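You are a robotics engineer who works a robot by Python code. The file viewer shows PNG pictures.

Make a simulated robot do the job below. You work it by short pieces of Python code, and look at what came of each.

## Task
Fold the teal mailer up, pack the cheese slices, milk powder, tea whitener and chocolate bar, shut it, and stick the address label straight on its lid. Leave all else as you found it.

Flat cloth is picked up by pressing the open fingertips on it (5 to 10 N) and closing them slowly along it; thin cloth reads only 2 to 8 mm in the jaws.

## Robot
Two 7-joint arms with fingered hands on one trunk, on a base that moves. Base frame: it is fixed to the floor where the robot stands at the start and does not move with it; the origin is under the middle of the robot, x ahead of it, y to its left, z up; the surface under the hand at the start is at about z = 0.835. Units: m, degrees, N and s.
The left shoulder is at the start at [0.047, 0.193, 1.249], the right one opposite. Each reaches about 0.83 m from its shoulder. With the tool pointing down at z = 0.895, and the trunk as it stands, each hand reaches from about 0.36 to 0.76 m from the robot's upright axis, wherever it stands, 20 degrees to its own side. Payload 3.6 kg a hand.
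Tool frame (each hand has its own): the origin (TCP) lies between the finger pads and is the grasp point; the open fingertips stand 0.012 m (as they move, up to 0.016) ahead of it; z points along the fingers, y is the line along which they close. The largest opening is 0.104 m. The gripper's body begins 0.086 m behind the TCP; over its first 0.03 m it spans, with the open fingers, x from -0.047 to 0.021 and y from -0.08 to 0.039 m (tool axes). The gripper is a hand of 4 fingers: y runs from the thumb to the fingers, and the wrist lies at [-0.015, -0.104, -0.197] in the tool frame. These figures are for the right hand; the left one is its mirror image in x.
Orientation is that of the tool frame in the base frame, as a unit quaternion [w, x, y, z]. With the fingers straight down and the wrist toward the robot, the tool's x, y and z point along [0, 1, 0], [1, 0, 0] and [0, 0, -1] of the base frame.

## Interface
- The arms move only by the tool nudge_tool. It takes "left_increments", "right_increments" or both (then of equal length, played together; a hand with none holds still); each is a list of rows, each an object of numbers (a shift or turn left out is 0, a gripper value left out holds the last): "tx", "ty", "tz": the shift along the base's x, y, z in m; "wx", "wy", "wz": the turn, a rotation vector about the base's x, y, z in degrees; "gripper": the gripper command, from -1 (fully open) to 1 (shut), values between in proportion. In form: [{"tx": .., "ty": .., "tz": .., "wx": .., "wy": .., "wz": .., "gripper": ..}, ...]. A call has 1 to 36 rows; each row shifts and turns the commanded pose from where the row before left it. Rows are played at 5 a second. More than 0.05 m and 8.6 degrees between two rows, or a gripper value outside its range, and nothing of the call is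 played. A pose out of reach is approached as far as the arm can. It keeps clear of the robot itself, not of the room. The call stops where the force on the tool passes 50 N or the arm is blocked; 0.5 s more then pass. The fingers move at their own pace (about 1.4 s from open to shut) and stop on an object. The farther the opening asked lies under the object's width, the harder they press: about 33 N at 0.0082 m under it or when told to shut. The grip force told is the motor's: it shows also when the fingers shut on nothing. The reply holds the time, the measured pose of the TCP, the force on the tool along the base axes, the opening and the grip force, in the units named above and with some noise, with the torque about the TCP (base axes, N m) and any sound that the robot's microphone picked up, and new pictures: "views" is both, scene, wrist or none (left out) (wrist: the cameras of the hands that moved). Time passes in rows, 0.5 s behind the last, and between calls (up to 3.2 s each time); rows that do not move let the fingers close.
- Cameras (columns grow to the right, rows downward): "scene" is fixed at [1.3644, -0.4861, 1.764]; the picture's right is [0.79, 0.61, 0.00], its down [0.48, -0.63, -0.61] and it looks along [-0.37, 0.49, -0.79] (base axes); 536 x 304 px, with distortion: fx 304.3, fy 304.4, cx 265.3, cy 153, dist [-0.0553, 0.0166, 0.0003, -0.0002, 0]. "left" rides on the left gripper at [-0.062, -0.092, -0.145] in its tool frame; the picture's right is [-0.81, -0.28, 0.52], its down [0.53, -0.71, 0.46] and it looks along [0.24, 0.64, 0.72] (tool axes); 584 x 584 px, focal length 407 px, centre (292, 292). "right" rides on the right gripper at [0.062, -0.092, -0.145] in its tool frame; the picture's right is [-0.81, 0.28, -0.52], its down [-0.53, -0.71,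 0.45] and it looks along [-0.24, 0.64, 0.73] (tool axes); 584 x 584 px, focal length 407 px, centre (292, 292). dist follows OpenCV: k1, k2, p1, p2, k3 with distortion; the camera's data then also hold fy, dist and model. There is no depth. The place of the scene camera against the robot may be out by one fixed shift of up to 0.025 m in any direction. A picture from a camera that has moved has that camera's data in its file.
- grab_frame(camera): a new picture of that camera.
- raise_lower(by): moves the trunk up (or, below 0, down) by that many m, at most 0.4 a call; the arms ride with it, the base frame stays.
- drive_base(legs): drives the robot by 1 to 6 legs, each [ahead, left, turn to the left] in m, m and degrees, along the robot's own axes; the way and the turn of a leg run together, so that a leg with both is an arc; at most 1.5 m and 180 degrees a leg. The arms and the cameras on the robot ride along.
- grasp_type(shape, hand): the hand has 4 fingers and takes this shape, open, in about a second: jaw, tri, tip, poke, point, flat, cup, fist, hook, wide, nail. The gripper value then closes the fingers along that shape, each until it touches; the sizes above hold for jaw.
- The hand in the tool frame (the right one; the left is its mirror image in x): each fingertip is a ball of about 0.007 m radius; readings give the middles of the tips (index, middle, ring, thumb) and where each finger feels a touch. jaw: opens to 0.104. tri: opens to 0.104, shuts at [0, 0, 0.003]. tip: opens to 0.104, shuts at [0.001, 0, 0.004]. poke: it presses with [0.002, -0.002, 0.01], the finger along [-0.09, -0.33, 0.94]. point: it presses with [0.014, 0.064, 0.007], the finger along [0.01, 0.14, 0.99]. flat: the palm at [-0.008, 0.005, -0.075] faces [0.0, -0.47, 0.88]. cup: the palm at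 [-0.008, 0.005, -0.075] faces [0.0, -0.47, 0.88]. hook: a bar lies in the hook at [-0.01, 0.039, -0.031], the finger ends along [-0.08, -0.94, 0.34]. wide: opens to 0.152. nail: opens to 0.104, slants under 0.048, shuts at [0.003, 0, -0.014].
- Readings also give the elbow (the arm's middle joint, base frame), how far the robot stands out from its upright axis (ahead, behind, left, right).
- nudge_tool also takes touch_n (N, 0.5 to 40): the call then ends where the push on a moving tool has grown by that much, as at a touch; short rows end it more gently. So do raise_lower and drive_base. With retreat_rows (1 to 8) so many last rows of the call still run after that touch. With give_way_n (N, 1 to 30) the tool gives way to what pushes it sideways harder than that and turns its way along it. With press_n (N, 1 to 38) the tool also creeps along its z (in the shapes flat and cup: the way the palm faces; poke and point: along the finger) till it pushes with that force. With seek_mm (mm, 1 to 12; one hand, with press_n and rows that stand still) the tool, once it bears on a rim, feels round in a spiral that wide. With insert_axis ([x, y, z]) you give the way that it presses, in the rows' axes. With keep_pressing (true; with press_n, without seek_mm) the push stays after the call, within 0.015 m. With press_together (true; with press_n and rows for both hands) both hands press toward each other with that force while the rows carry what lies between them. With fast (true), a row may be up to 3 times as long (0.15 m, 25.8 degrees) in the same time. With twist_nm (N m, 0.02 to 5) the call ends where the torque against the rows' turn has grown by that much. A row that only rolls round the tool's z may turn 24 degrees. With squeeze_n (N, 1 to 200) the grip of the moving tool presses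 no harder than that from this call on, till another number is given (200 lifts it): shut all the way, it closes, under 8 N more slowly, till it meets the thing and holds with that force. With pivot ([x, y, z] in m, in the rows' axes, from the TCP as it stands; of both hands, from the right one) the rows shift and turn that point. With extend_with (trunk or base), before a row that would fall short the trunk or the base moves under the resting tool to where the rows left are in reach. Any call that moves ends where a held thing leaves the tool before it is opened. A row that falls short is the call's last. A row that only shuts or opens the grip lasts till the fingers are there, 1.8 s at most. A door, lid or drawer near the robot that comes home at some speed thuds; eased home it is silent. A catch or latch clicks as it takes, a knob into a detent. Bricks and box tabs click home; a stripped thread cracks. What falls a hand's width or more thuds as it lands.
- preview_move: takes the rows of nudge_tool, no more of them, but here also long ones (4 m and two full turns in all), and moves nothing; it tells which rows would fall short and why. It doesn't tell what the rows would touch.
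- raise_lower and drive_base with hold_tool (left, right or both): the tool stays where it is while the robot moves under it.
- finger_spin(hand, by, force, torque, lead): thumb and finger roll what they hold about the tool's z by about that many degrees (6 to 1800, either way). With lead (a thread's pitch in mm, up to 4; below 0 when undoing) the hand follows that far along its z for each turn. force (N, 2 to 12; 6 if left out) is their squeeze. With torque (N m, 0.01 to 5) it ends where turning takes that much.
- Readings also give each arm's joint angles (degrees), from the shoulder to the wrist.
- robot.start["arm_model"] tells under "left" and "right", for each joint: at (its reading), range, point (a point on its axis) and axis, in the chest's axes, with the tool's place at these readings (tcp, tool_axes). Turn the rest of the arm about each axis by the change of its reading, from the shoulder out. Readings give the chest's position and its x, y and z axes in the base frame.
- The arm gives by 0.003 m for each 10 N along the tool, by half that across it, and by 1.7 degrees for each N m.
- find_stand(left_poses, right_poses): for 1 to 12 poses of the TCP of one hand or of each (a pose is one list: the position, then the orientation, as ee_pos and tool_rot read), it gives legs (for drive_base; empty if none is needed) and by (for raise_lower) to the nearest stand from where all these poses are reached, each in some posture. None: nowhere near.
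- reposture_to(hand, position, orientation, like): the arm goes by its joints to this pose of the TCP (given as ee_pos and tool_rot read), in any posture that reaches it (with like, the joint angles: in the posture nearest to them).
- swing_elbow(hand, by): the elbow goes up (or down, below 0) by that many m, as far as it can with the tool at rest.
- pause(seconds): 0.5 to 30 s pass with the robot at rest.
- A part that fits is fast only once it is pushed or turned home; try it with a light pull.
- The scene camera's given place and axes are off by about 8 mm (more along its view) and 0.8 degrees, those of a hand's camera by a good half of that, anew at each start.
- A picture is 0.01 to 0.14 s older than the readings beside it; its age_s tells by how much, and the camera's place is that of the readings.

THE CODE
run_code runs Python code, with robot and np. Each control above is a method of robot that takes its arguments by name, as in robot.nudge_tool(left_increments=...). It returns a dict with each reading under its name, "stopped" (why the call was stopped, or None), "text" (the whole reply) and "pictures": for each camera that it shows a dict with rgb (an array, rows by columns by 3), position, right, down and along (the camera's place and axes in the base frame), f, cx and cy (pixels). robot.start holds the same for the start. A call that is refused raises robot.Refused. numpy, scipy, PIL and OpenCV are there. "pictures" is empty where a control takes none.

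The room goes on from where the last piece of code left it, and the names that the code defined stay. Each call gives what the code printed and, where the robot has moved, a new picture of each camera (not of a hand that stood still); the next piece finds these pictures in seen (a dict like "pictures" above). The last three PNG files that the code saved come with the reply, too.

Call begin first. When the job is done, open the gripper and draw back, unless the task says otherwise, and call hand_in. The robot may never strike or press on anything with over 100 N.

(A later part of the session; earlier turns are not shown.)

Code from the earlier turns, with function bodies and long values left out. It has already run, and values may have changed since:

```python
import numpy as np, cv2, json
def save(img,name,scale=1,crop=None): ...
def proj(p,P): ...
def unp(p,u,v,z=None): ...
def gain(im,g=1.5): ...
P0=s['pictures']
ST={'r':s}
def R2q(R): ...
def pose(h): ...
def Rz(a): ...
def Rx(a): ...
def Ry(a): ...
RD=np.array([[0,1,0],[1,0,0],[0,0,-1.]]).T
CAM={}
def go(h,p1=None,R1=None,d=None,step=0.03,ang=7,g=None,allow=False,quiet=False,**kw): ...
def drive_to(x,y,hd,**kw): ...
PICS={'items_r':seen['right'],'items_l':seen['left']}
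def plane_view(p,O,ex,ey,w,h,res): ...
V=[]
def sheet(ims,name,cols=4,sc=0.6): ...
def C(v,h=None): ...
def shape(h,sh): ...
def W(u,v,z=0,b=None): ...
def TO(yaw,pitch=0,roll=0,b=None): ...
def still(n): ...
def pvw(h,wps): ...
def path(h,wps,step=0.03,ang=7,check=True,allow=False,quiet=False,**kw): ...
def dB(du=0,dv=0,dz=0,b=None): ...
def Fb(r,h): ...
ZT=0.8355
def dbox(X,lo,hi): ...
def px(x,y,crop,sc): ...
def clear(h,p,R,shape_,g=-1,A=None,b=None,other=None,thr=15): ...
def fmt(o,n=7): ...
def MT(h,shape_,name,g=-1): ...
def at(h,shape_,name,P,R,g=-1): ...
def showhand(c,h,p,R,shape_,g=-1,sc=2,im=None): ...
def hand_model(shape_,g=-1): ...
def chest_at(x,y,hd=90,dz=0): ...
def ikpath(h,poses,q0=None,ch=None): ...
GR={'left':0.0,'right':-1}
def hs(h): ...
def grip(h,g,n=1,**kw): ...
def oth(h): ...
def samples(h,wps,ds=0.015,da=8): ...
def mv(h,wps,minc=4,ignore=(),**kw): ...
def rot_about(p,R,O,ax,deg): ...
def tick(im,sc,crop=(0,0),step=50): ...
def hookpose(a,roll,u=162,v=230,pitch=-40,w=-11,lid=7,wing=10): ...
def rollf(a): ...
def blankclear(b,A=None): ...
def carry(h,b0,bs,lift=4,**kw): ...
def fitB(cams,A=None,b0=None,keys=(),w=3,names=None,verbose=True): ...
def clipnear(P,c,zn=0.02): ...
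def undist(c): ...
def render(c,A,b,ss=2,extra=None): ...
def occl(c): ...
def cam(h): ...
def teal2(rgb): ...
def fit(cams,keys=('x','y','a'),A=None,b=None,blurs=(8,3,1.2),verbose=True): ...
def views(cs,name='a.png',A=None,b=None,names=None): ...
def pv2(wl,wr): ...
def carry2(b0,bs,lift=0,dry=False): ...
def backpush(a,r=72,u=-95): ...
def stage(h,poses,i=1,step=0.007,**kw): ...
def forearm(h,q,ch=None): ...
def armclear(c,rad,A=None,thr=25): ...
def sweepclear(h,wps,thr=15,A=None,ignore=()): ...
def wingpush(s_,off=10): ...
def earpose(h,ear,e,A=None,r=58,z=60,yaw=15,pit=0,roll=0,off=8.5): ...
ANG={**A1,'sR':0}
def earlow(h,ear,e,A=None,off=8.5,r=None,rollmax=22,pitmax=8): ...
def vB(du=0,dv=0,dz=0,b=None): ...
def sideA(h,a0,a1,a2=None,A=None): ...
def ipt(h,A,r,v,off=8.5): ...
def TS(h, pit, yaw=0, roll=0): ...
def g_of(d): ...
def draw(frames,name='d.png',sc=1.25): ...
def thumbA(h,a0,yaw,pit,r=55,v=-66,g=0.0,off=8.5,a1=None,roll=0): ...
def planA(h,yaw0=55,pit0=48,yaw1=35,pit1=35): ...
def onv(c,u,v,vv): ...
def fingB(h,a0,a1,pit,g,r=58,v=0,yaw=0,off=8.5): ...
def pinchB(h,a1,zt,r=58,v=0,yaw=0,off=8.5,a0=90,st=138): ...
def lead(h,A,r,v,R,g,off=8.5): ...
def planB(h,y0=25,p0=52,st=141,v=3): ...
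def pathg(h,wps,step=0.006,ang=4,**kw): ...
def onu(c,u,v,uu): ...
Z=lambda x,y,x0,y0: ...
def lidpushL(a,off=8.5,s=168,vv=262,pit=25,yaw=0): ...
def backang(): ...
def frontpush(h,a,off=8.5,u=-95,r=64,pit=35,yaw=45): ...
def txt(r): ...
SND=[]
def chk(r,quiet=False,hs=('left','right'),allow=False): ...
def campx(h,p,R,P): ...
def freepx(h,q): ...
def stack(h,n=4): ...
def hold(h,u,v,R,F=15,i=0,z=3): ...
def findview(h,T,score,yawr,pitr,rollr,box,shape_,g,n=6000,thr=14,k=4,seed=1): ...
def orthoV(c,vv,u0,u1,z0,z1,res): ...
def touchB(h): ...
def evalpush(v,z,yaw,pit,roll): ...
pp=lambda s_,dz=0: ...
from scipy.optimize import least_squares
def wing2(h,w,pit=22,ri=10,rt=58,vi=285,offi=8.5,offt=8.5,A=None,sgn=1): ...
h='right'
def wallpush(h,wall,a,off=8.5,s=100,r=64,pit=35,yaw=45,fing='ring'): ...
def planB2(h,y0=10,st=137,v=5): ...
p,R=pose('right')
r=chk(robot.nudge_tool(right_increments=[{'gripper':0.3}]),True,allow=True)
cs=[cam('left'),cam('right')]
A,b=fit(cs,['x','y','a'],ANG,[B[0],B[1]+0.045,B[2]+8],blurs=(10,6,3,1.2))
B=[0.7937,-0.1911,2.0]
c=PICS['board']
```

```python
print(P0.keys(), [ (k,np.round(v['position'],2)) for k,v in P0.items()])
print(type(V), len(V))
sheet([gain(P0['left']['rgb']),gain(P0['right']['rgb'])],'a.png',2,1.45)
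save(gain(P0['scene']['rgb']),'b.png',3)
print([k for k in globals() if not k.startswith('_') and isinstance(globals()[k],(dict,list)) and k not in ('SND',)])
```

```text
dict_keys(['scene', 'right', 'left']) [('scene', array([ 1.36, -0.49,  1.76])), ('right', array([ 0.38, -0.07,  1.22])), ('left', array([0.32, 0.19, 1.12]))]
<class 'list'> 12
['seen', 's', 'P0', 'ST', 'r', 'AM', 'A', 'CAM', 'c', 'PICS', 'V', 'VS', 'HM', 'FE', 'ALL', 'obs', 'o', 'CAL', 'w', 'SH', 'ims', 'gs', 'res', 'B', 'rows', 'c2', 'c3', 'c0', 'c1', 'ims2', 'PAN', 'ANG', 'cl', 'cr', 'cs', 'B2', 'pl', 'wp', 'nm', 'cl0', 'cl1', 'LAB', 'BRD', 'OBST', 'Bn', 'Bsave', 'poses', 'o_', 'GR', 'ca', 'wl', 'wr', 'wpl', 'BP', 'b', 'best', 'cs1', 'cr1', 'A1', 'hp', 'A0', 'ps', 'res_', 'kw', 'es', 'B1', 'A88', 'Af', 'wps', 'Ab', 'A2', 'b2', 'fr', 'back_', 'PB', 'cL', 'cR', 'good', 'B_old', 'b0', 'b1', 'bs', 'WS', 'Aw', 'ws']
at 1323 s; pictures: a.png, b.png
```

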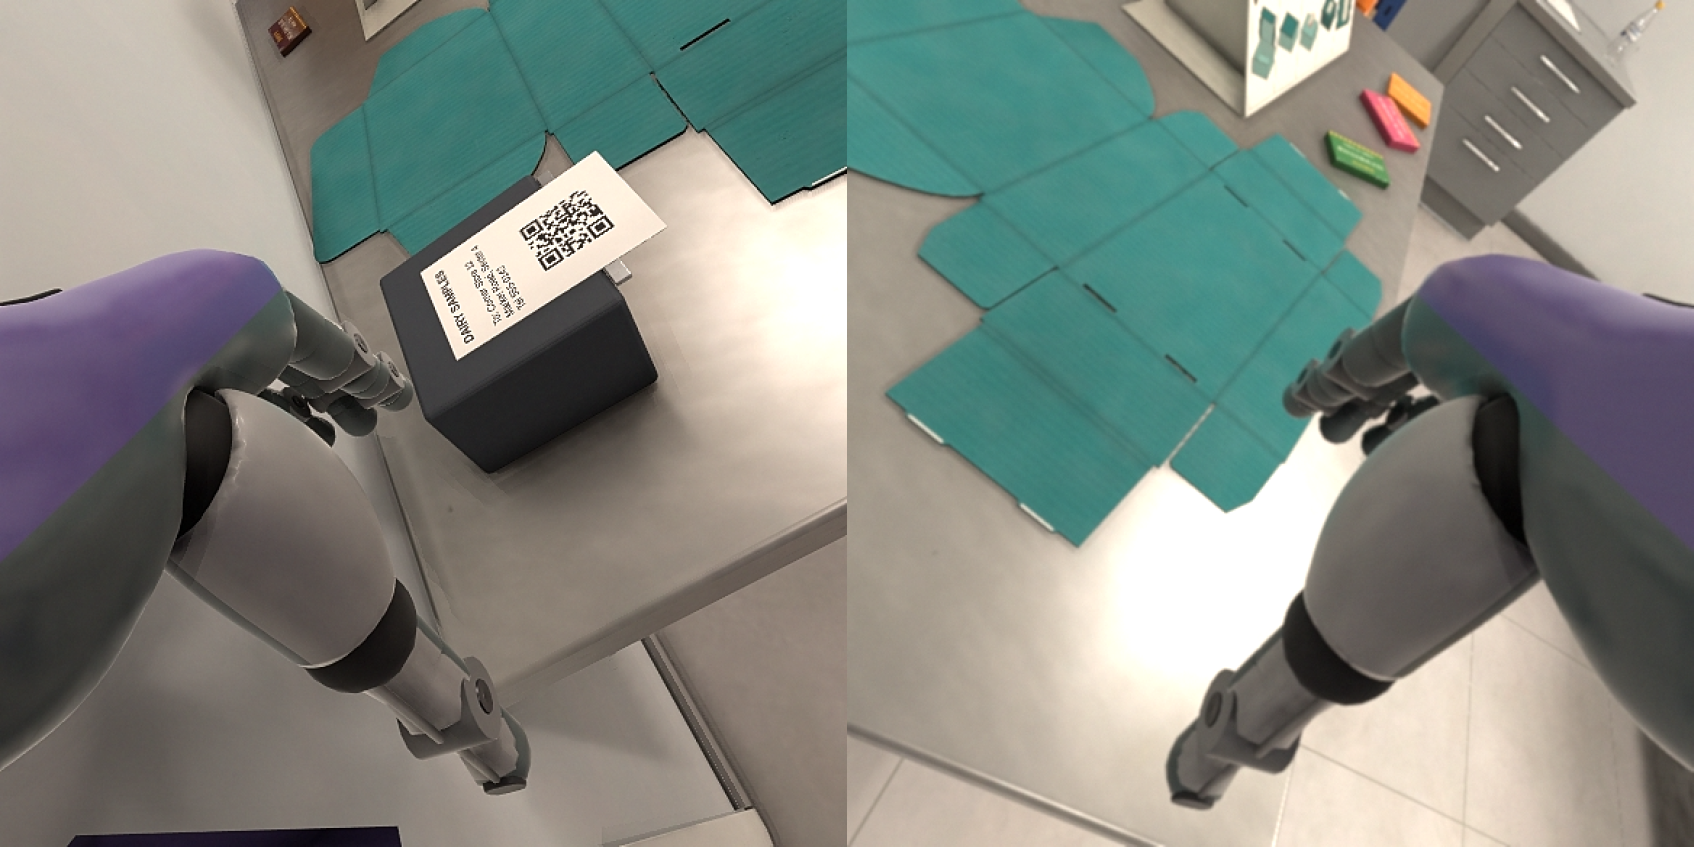

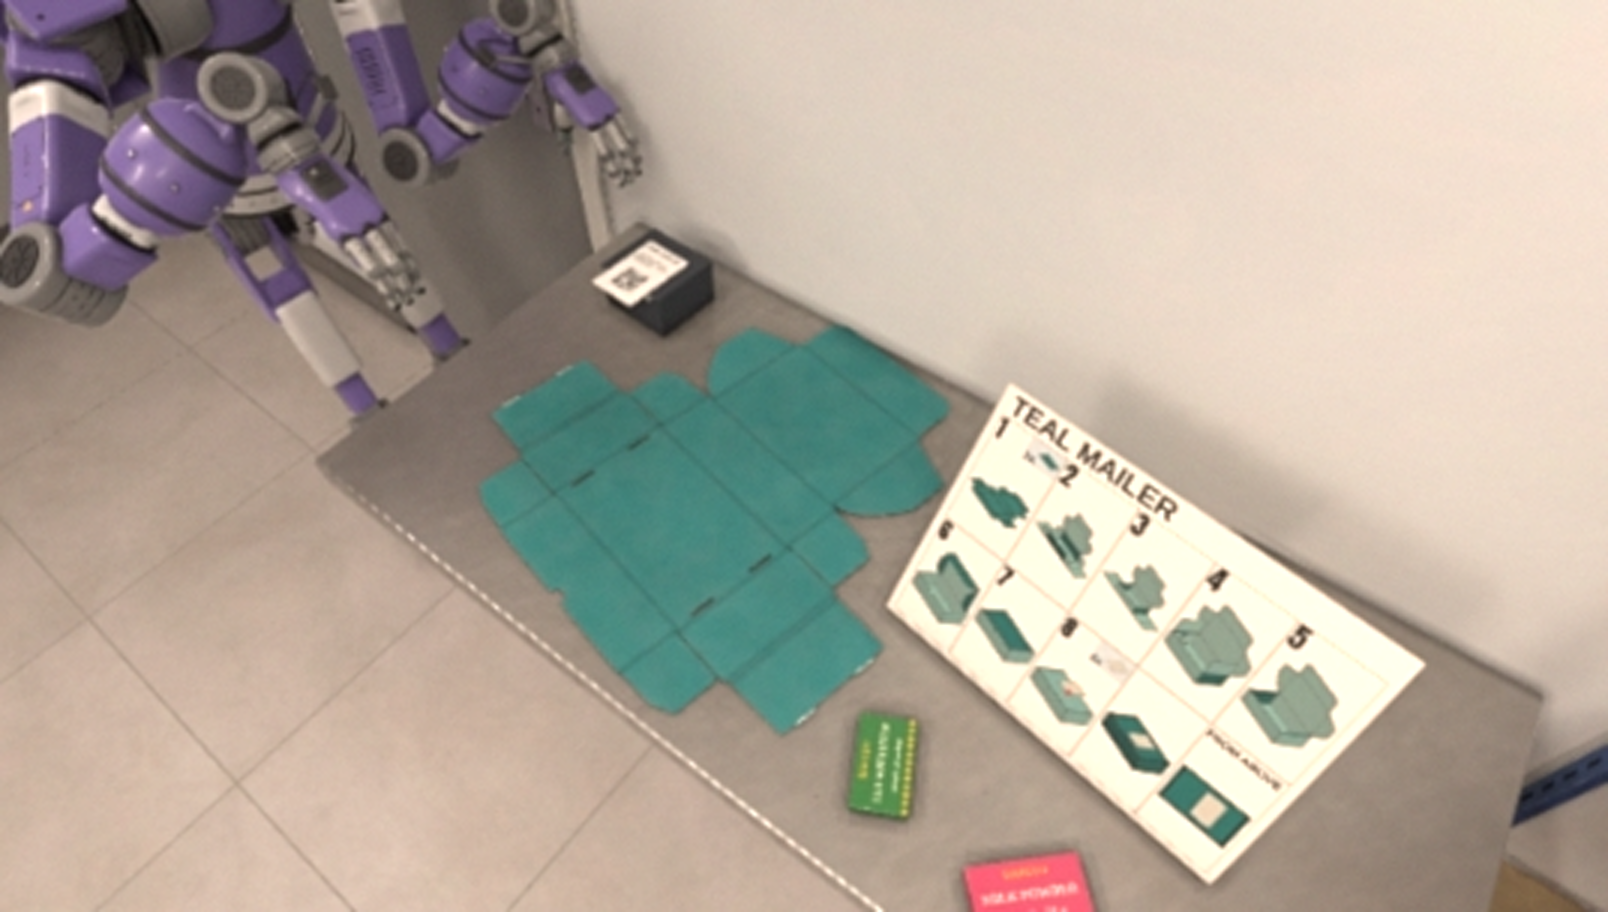

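```python
c=C(P0['left'],'left')
for px_ in [(289/1.45,8/1.45),(310/1.45,27/1.45),(283/1.45,52/1.45),(270/1.45,33/1.45)]: print(np.round(unp(c,*px_,ZT+0.02),3))
save(gain(P0['left']['rgb'][0:60,160:300]),'z.png',10)
for pit in [0,30,50]:
    for yaw in [90,45,135]:
        R=Rz(yaw)@Ry(-pit)@RD
        t=robot.find_stand(right_poses=[[1.41,0.26,0.86]+R2q(R)]); print(pit,yaw,t['text'][:200].replace('\n',' | '))
```

```text
[1.413 0.244 0.856]
[1.277 0.229 0.856]
[1.276 0.279 0.856]
[1.385 0.287 0.856]
0 90 legs: [[0.375, -0.225, 0.0]] | by: -0.1
0 45 legs: [[0.375, -0.225, 0.0]] | by: -0.1
0 135 legs: [[0.45, -0.375, 0.0]] | by: 0.0
30 90 legs: [[0.375, -0.15, 0.0]] | by: -0.1
30 45 legs: [[0.375, -0.075, 0.0]] | by: -0.1
30 135 legs: [[0.375, -0.3, 0.0]] | by: -0.2
50 90 legs: [[0.375, -0.15, 0.0]] | by: -0.1
50 45 legs: [[0.375, -0.075, 0.0]] | by: -0.1
50 135 legs: [[0.375, -0.3, 0.0]] | by: -0.2
at 1323 s; pictures: scene, z.png
```

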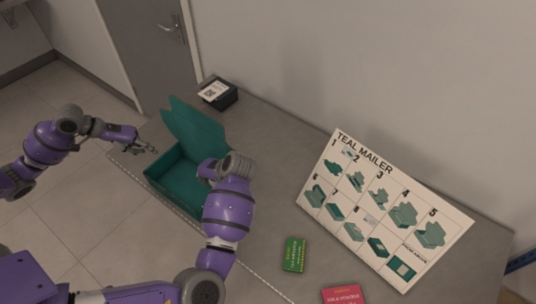

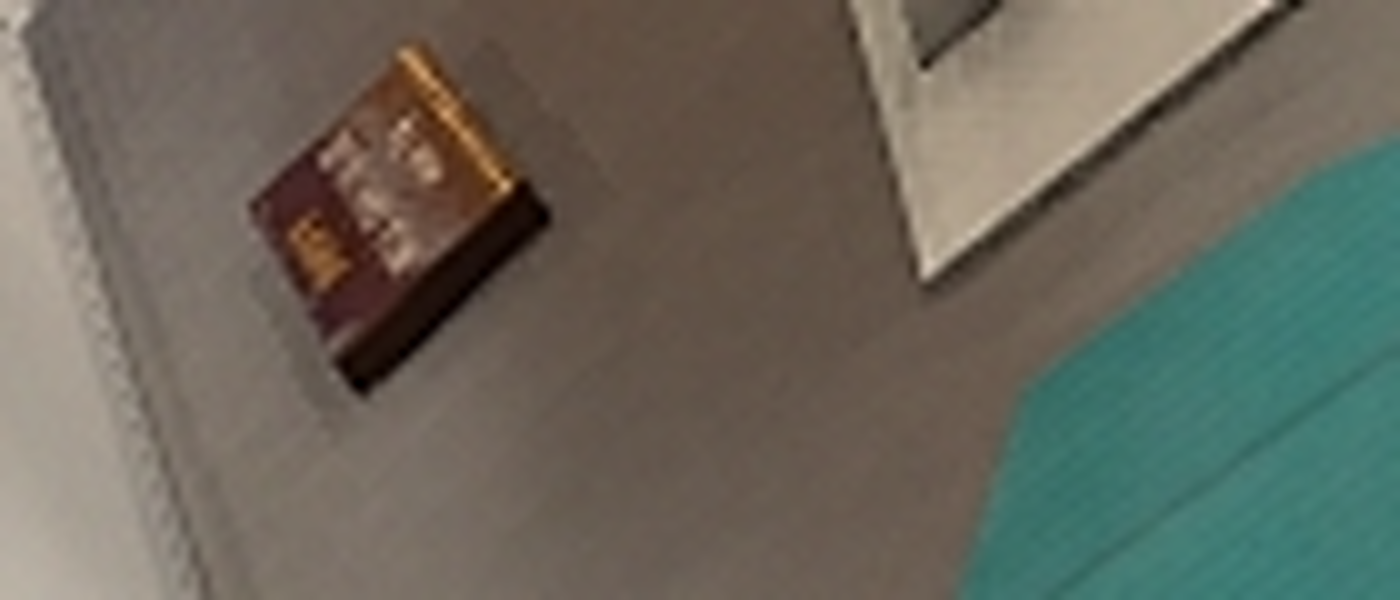

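```python
p,R=pose('right'); mv('right',[(p+[0.03,-0.02,0.04],R),(np.array([1.02,-0.24,1.02]),Rz(90)@Ry(-20)@RD)],step=0.03)
p,R=pose('left'); mv('left',[(np.array([0.58,-0.24,1.02]),Rz(90)@Ry(-20)@RD)],step=0.03)
shape('left','jaw'); grip('left',0.0)
drive_to(0.95,-0.95,90)
TR=[]
def rec():
    r=ST['r']; cp=np.array(r['chest position']); ax=np.array(r['chest axes']); bx,by,bh=r['robot x, y, heading']
    TR.append((r['trunk travel left (down, up)'],cp-[bx,by,0],ax)); print(r['trunk travel left (down, up)'],np.round(cp-[bx,by,0],3),'tilt',round(np.degrees(np.arcsin(-ax[0][2])),1),r['stands out'],np.round(pose('right')[0],3))
rec()
for i in range(4):
    chk(robot.raise_lower(by=-0.1),True,allow=True); rec()
    save(gain(cam('scene')['rgb']),f's{i%3}.png',1.5)
```

```text
right clear: 
left clear: 
base [0.9537, -0.9351, 90.4] [0.53, 0.26, 0.388, 0.502]
[-0.474, 0.062] [-1.000e-03  2.800e-02  1.254e+00] tilt 19.9 [0.53, 0.26, 0.388, 0.502] [ 1.175 -0.456  1.019]
[-0.374, 0.162] [-1.00e-03  5.80e-02  1.15e+00] tilt 30.2 [0.53, 0.266, 0.396, 0.468] [ 1.175 -0.458  0.919]
[-0.274, 0.262] [-1.000e-03  7.400e-02  1.058e+00] tilt 35.5 [0.531, 0.289, 0.4, 0.446] [ 1.174 -0.458  0.81 ]
[-0.174, 0.362] [-0.002  0.1    0.956] tilt 41.0 [0.538, 0.298, 0.401, 0.434] [ 1.176 -0.455  0.673]
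[-0.074, 0.462] [-0.001  0.133  0.849] tilt 46.3 [0.549, 0.297, 0.402, 0.429] [ 1.176 -0.449  0.531]
at 1340 s; pictures: scene, right, left, s1.png, s2.png, s0.png
```

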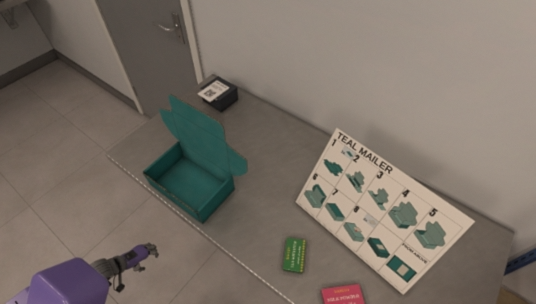

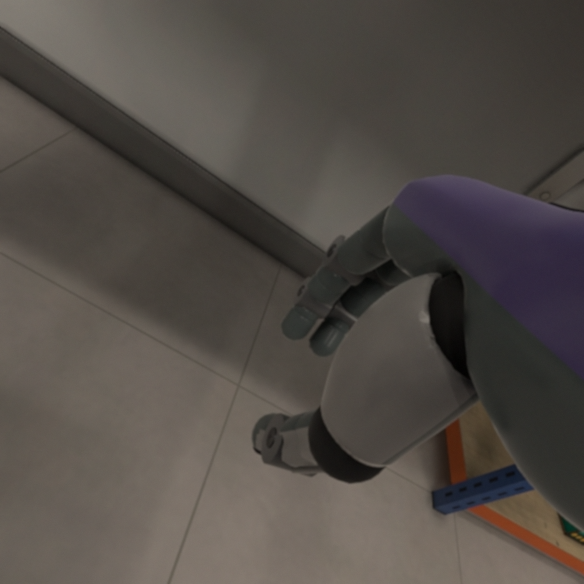

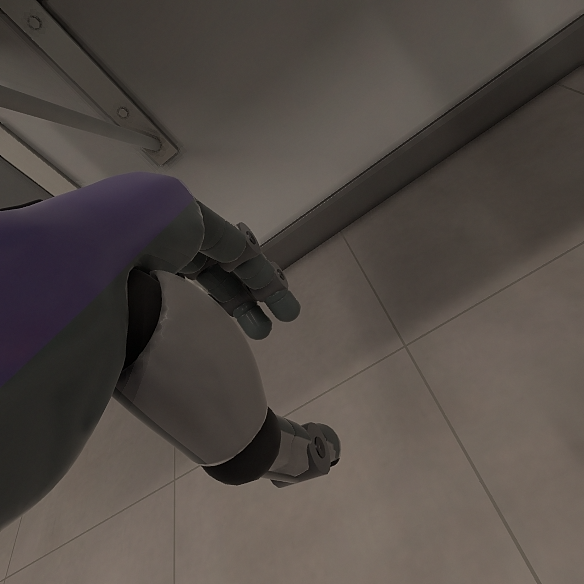

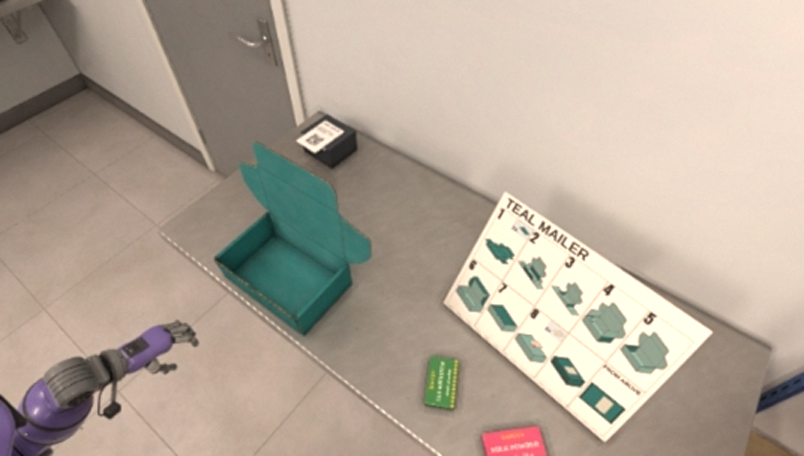

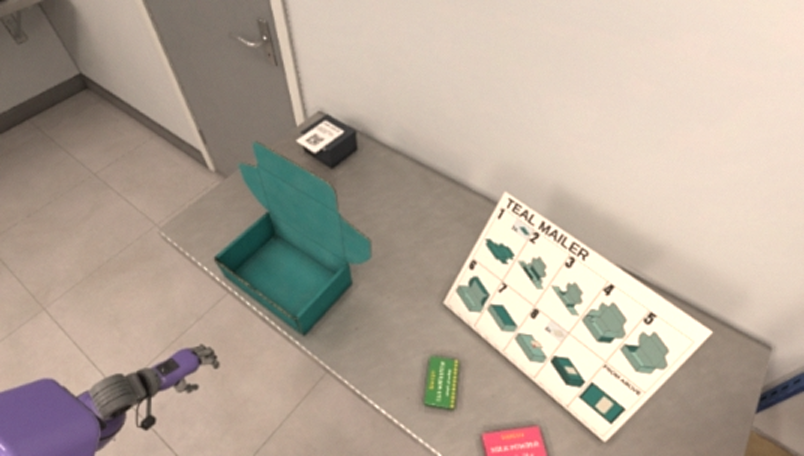

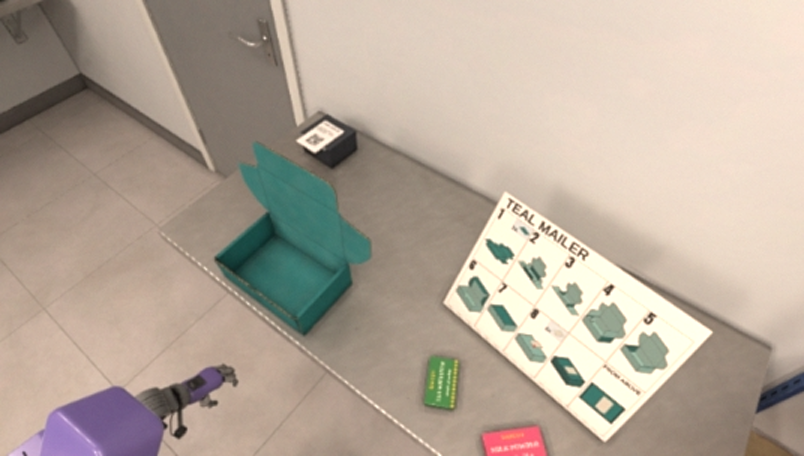

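```python
chk(robot.raise_lower(by=0.27),True,allow=True); rec()
print(robot.start['arm_model']['right'])
```

```text
[-0.344, 0.192] [-0.     0.062  1.121] tilt 32.1 [0.548, 0.275, 0.393, 0.411] [ 1.175 -0.45   0.799]
{'at': [76.89, 39.91, -46.8, 125.99, -136.67, 104.98, -120.86], 'range': [[-66.0, 170.0], [-23.0, 147.0], [-147.0, 147.0], [2.0, 144.0], [-164.0, 164.0], [-115.0, 115.0], [-172.0, 172.0]], 'point': [[0.02, -0.1246, 0.0], [0.02, -0.1926, 0.0], [0.0899, -0.2527, -0.0163], [0.2709, -0.3765, -0.0379], [0.3041, -0.3056, 0.0188], [0.3149, -0.1432, 0.1277], [0.3609, -0.1432, 0.0975]], 'axis': [[0.0, -1.0, 0.0], [-0.2268, 0.0, -0.9739], [0.747, -0.6416, -0.1739], [-0.2625, -0.5251, 0.8096], [0.0553, 0.8294, 0.5559], [-0.4702, 0.5128, -0.7183], [0.8366, -0.0002, -0.5477]], 'slides': [False, False, False, False, False, False, False], 'tcp': [0.4799, -0.1282, -0.0226], 'tool_axes': [[0.0, 1.0, -0.0004], [0.941, 0.0001, 0.3385], [0.3385, -0.0003, -0.941]]}
at 1344 s; pictures: scene, right, left
```

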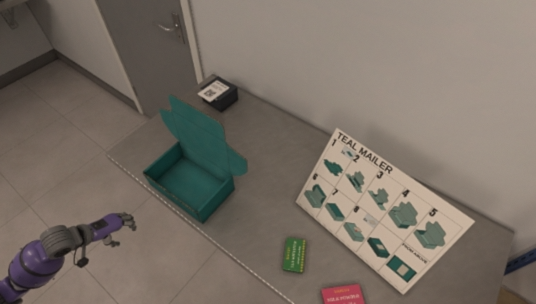

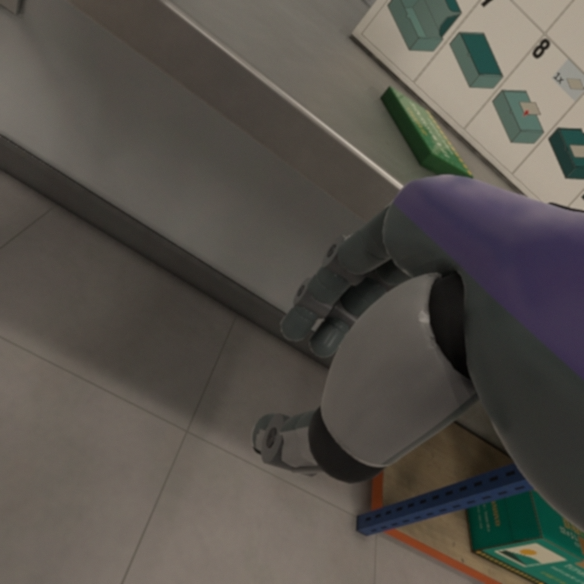

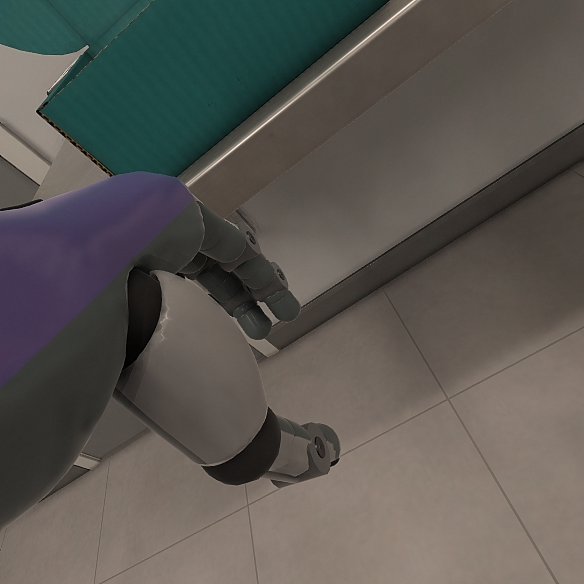

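```python
bx,by,bh=ST['r']['robot x, y, heading']
RB=lambda a,l,z:np.array([bx,by,0])+Rz(bh)@np.array([a,l,0])+[0,0,z]
T=np.array([RB(0,0,0.82),RB(0.15,0,0.6),RB(0.1,0,0.98)])
rng=np.random.default_rng(2); cand=[]
for i in range(20000):
    R=Rz(rng.uniform(-60,30))@Rx(rng.uniform(-30,30))@Ry(-rng.uniform(5,45))@RD; p=RB(rng.uniform(0.05,0.3),rng.uniform(0.3,0.5),rng.uniform(0.7,0.9))
    q,zz=campx('left',p,R,T)
    if zz.min()<0.1 or not all(freepx('left',a) for a in q): continue
    cb=Rz(-bh)@(p+R@CAM['left'][0]-[bx,by,0]); cand.append((abs(cb[0]-0.08)*2+abs(cb[2]-0.85),p,R,cb))
cand.sort(key=lambda a:a[0]); print(len(cand))
ok=[]
for sc,p,R,cb in cand[:25]:
    t=pvw('left',[(RB(0.38,0.42,0.85),Rz(50)@Ry(-20)@RD),(p,R)])
    if t.startswith('every'): ok.append((p,R)); print(np.round(cb,2),np.round(Rz(-bh)@(p-[bx,by,0]),2))
    if len(ok)>=2: break
```

```text
2955
[0.08 0.62 0.85] [0.15 0.47 0.77]
[0.08 0.64 0.85] [0.13 0.48 0.78]
at 1344 s; pictures: scene
```

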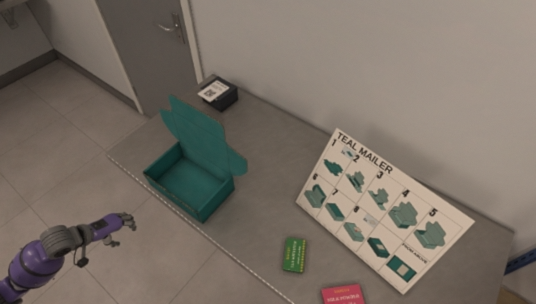

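```python
path('left',[(RB(0.38,0.42,0.85),Rz(50)@Ry(-20)@RD),ok[0]],step=0.03,quiet=True)
c=cam('left')
def sideview(c,l=0.0):
    a0,a1,z0,z1,res=-0.35,0.4,0.35,1.25,0.0008
    im=gain(plane_view(c,RB(a0,l,z1),RB(1,0,0)-RB(0,0,0),[0,0,-1],a1-a0,z1-z0,res)).copy()
    for a in np.arange(-0.3,0.4,0.1): x=int((a-a0)/res); cv2.line(im,(x,0),(x,im.shape[0]),(255,255,0),1); cv2.putText(im,f'{a:.1f}',(x+2,14),0,0.5,(255,255,0),1)
    for z in [0.5,0.6,0.7,0.795,0.8355,0.9,1.0,1.1]: y=int((z1-z)/res); cv2.line(im,(0,y),(im.shape[1],y),(255,255,0),1); cv2.putText(im,f'{z}',(2,y-2),0,0.5,(255,255,0),1)
    return im
save(sideview(c,0.05),'z.png'); print(ST['r']['stands out'])
```

```text
[0.542, 0.275, 0.723, 0.41]
at 1348 s; pictures: scene, left, z.png
```

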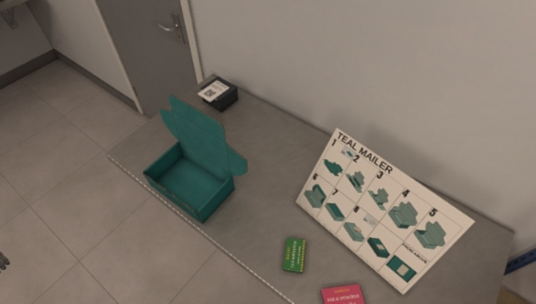

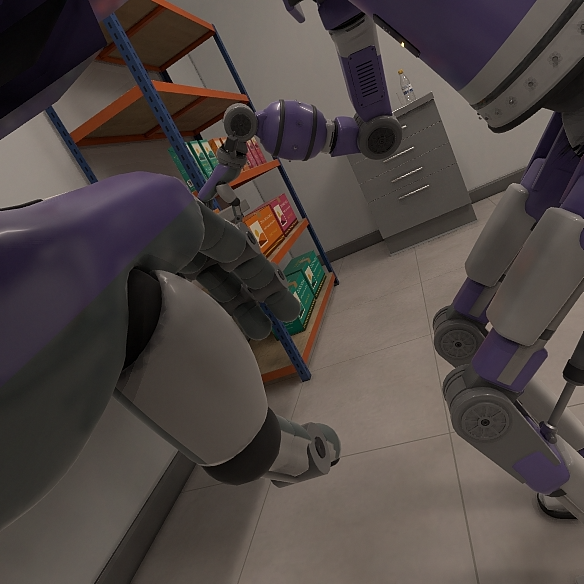

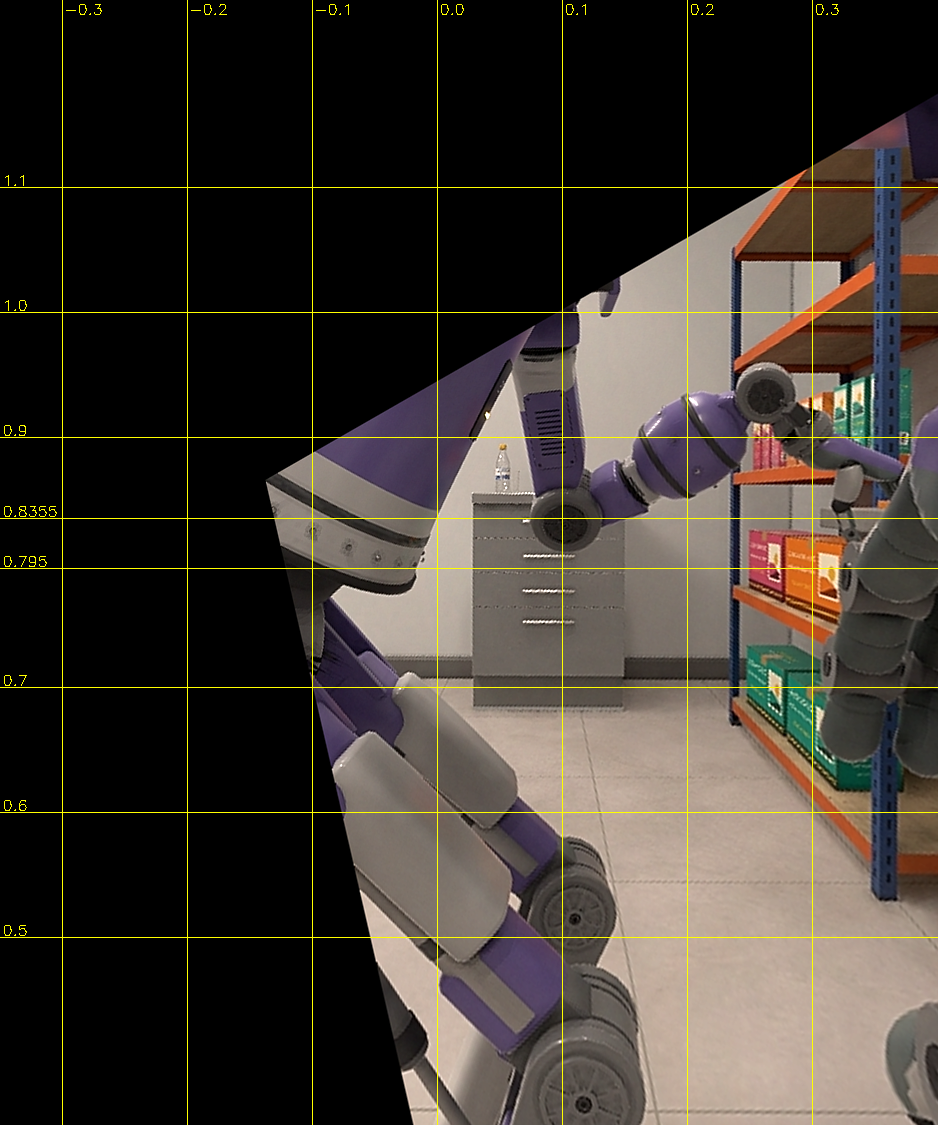

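```python
RS=lambda pit=15,yaw=0:Rz(90+yaw)@Ry(-pit)@RD
path('left',[(RB(0.38,0.42,0.85),Rz(50)@Ry(-20)@RD),(RB(0.45,0.25,0.86),RS(20))],step=0.035,quiet=True)
chk(robot.raise_lower(by=0.13),True,allow=True); rec()
path('left',[(RB(0.46,0.22,1.03),RS(15))],step=0.035,quiet=True); path('right',[(RB(0.46,-0.22,1.03),RS(15))],step=0.035,quiet=True)
grip('right',0.3)
drive_to(1.36,-0.92,90); drive_to(1.36,-0.76,90)
print(pose('left')[0],pose('right')[0],ST['r']['left_joint angles'],ST['r']['right_joint angles'])
G1=[stack('left',2),stack('right',2)]
sheet([gain(c['rgb']) for c in G1],'a.png',2,1.45)
```

```text
[-0.474, 0.062] [-1.000e-03  2.800e-02  1.253e+00] tilt 19.9 [0.542, 0.26, 0.522, 0.401] [ 1.175 -0.451  0.928]
base [1.3635, -0.921, 89.7] [0.52, 0.26, 0.5, 0.41]
base [1.3608, -0.7636, 90.2] [0.52, 0.26, 0.499, 0.41]
[ 1.1373 -0.2997  1.0328] [ 1.5768 -0.3035  1.0338] [38.4, 49.1, -17.2, 137.5, 26.1, -85.2, 43.4] [33.5, 28.7, -4.3, 138.5, 18.7, -95.1, 24.3]
at 1363 s; pictures: scene, right, left, a.png
```

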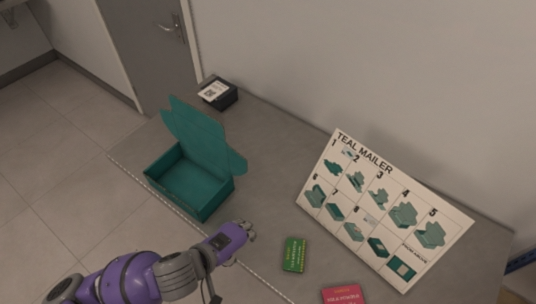

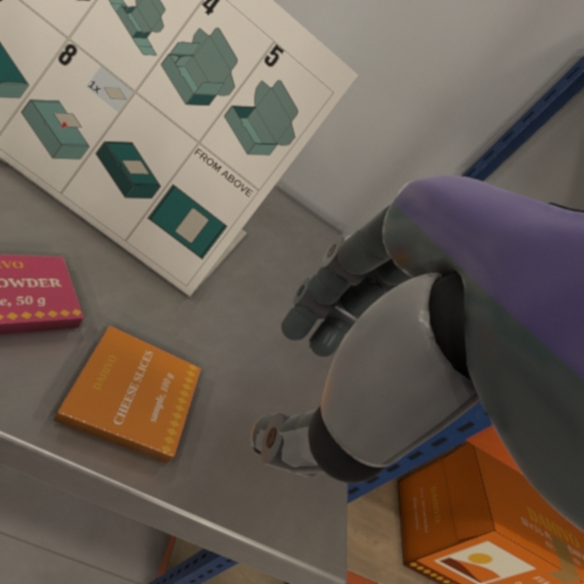

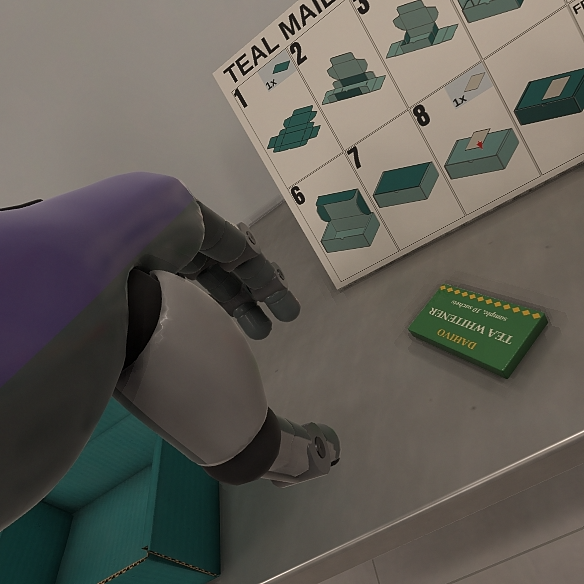

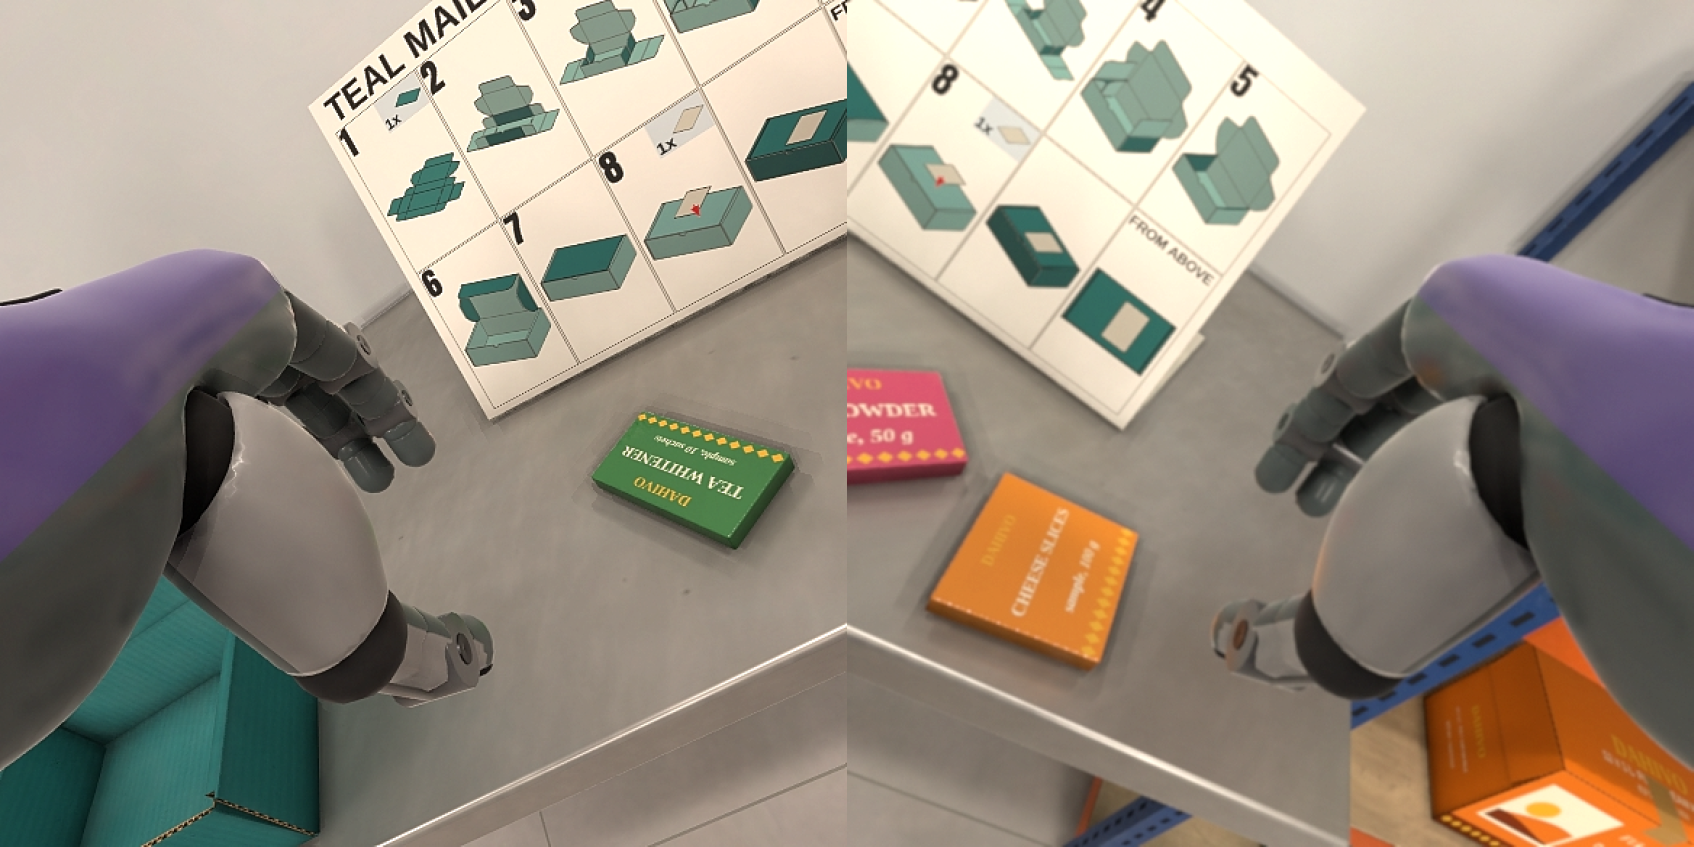

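```python
go('right',d=[-0.13,0.05,-0.03],quiet=True); G1.append(stack('right',2))
go('right',d=[0.13,-0.05,0.03],quiet=True)
go('left',d=[0.17,0.05,-0.02],quiet=True); G1.append(stack('left',2))
go('left',d=[-0.17,-0.05,0.02],quiet=True)
def cub(x,z0=None):
    cx,cy,a,L,Wd,H=x; z0=ZT if z0 is None else z0
    P=np.array([[i*L/2,j*Wd/2,k*H] for k in (0,1) for i,j in((-1,-1),(1,-1),(1,1),(-1,1))])/1000
    return P@Rz(a).T+[cx,cy,z0]
HUE={'cheese':(5,22),'milk':(155,180),'tea':(40,75),'choc':(0,20)}
def packmask(c,name,x0,z0=None):
    hsv=cv2.cvtColor(c['rgb'],cv2.COLOR_RGB2HSV); lo,hi=HUE[name]
    m=((hsv[...,0]>=lo)&(hsv[...,0]<=hi)&(hsv[...,1]>(110 if name!='tea' else 80))).astype(np.uint8)
    q=proj(c,cub([x0[0],x0[1],x0[2],x0[3]+30,x0[4]+30,x0[5]+8],z0))
    if np.isnan(q).any() or q.min()<-15 or q.max()>600: return None
    roi=np.zeros_like(m); cv2.fillConvexPoly(roi,cv2.convexHull(q.astype(np.int32)),1); m=cv2.morphologyEx(m*roi,cv2.MORPH_OPEN,np.ones((2,2),np.uint8))
    pts=np.argwhere(m)[:,::-1]
    if len(pts)<300: return None
    return cv2.convexHull(pts.astype(np.int32))[:,0].astype(float)
DIRS=np.array([[np.cos(t),np.sin(t)] for t in np.linspace(0,2*np.pi,72,endpoint=False)])
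def fitpack(name,x0,cams,z0=None,fixed=False):
    ob=[(c,packmask(c,name,x0,z0)) for c in cams]; ob=[(c,(m@DIRS.T).max(0)+0.3) for c,m in ob if m is not None and m.min()>1 and m.max()<582]
    full=lambda y:np.r_[y[0]/1000,y[1]/1000,y[2:],x0[3:] if fixed else []]
    f=lambda y:np.concatenate([(proj(c,cub(full(y),z0))@DIRS.T).max(0)-s_ for c,s_ in ob])
    y0=np.r_[x0[0]*1000,x0[1]*1000,x0[2:3] if fixed else x0[2:]]
    o=least_squares(f,y0,loss='soft_l1',diff_step=1e-4); x=full(o.x); print(name,len(ob),np.round(x,4),'rms',round(float(np.sqrt(np.mean(f(o.x)**2))),2)); return x
PK={}
PK['cheese']=fitpack('cheese',[1.54,-0.205,0,85,85,15],G1)
PK['milk']=fitpack('milk',[1.41,-0.185,30,110,70,20],G1)
PK['tea']=fitpack('tea',[1.23,-0.165,-50,95,60,18],G1)
def drawpacks(c,pk=None):
    im=gain(c['rgb']).copy(); im=cv2.resize(im,None,fx=1.45,fy=1.45)
    for n,x in (pk or PK).items():
        q=proj(c,cub(x[:6],x[6] if len(x)>6 else None))
        if np.isnan(q).any(): continue
        q=((q+.5)*1.45).astype(int)
        for a,b_ in [(0,1),(1,2),(2,3),(3,0),(4,5),(5,6),(6,7),(7,4),(0,4),(1,5),(2,6),(3,7)]: cv2.line(im,tuple(q[a].tolist()),tuple(q[b_].tolist()),(0,255,255),1)
    return im
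sheet([drawpacks(c) for c in G1],'a.png',2,1)
```

```text
cheese 1 [ 1.5373 -0.2107  5.109  90.4419 89.3551 12.7507] rms 0.62
milk 1 [  1.4074  -0.1913  43.9688 110.2952  68.5168  12.6848] rms 0.41
tea 2 [  1.2236  -0.1694 -61.9663 103.2664  58.0721   4.6448] rms 4.9
at 1370 s; pictures: scene, left, a.png
```

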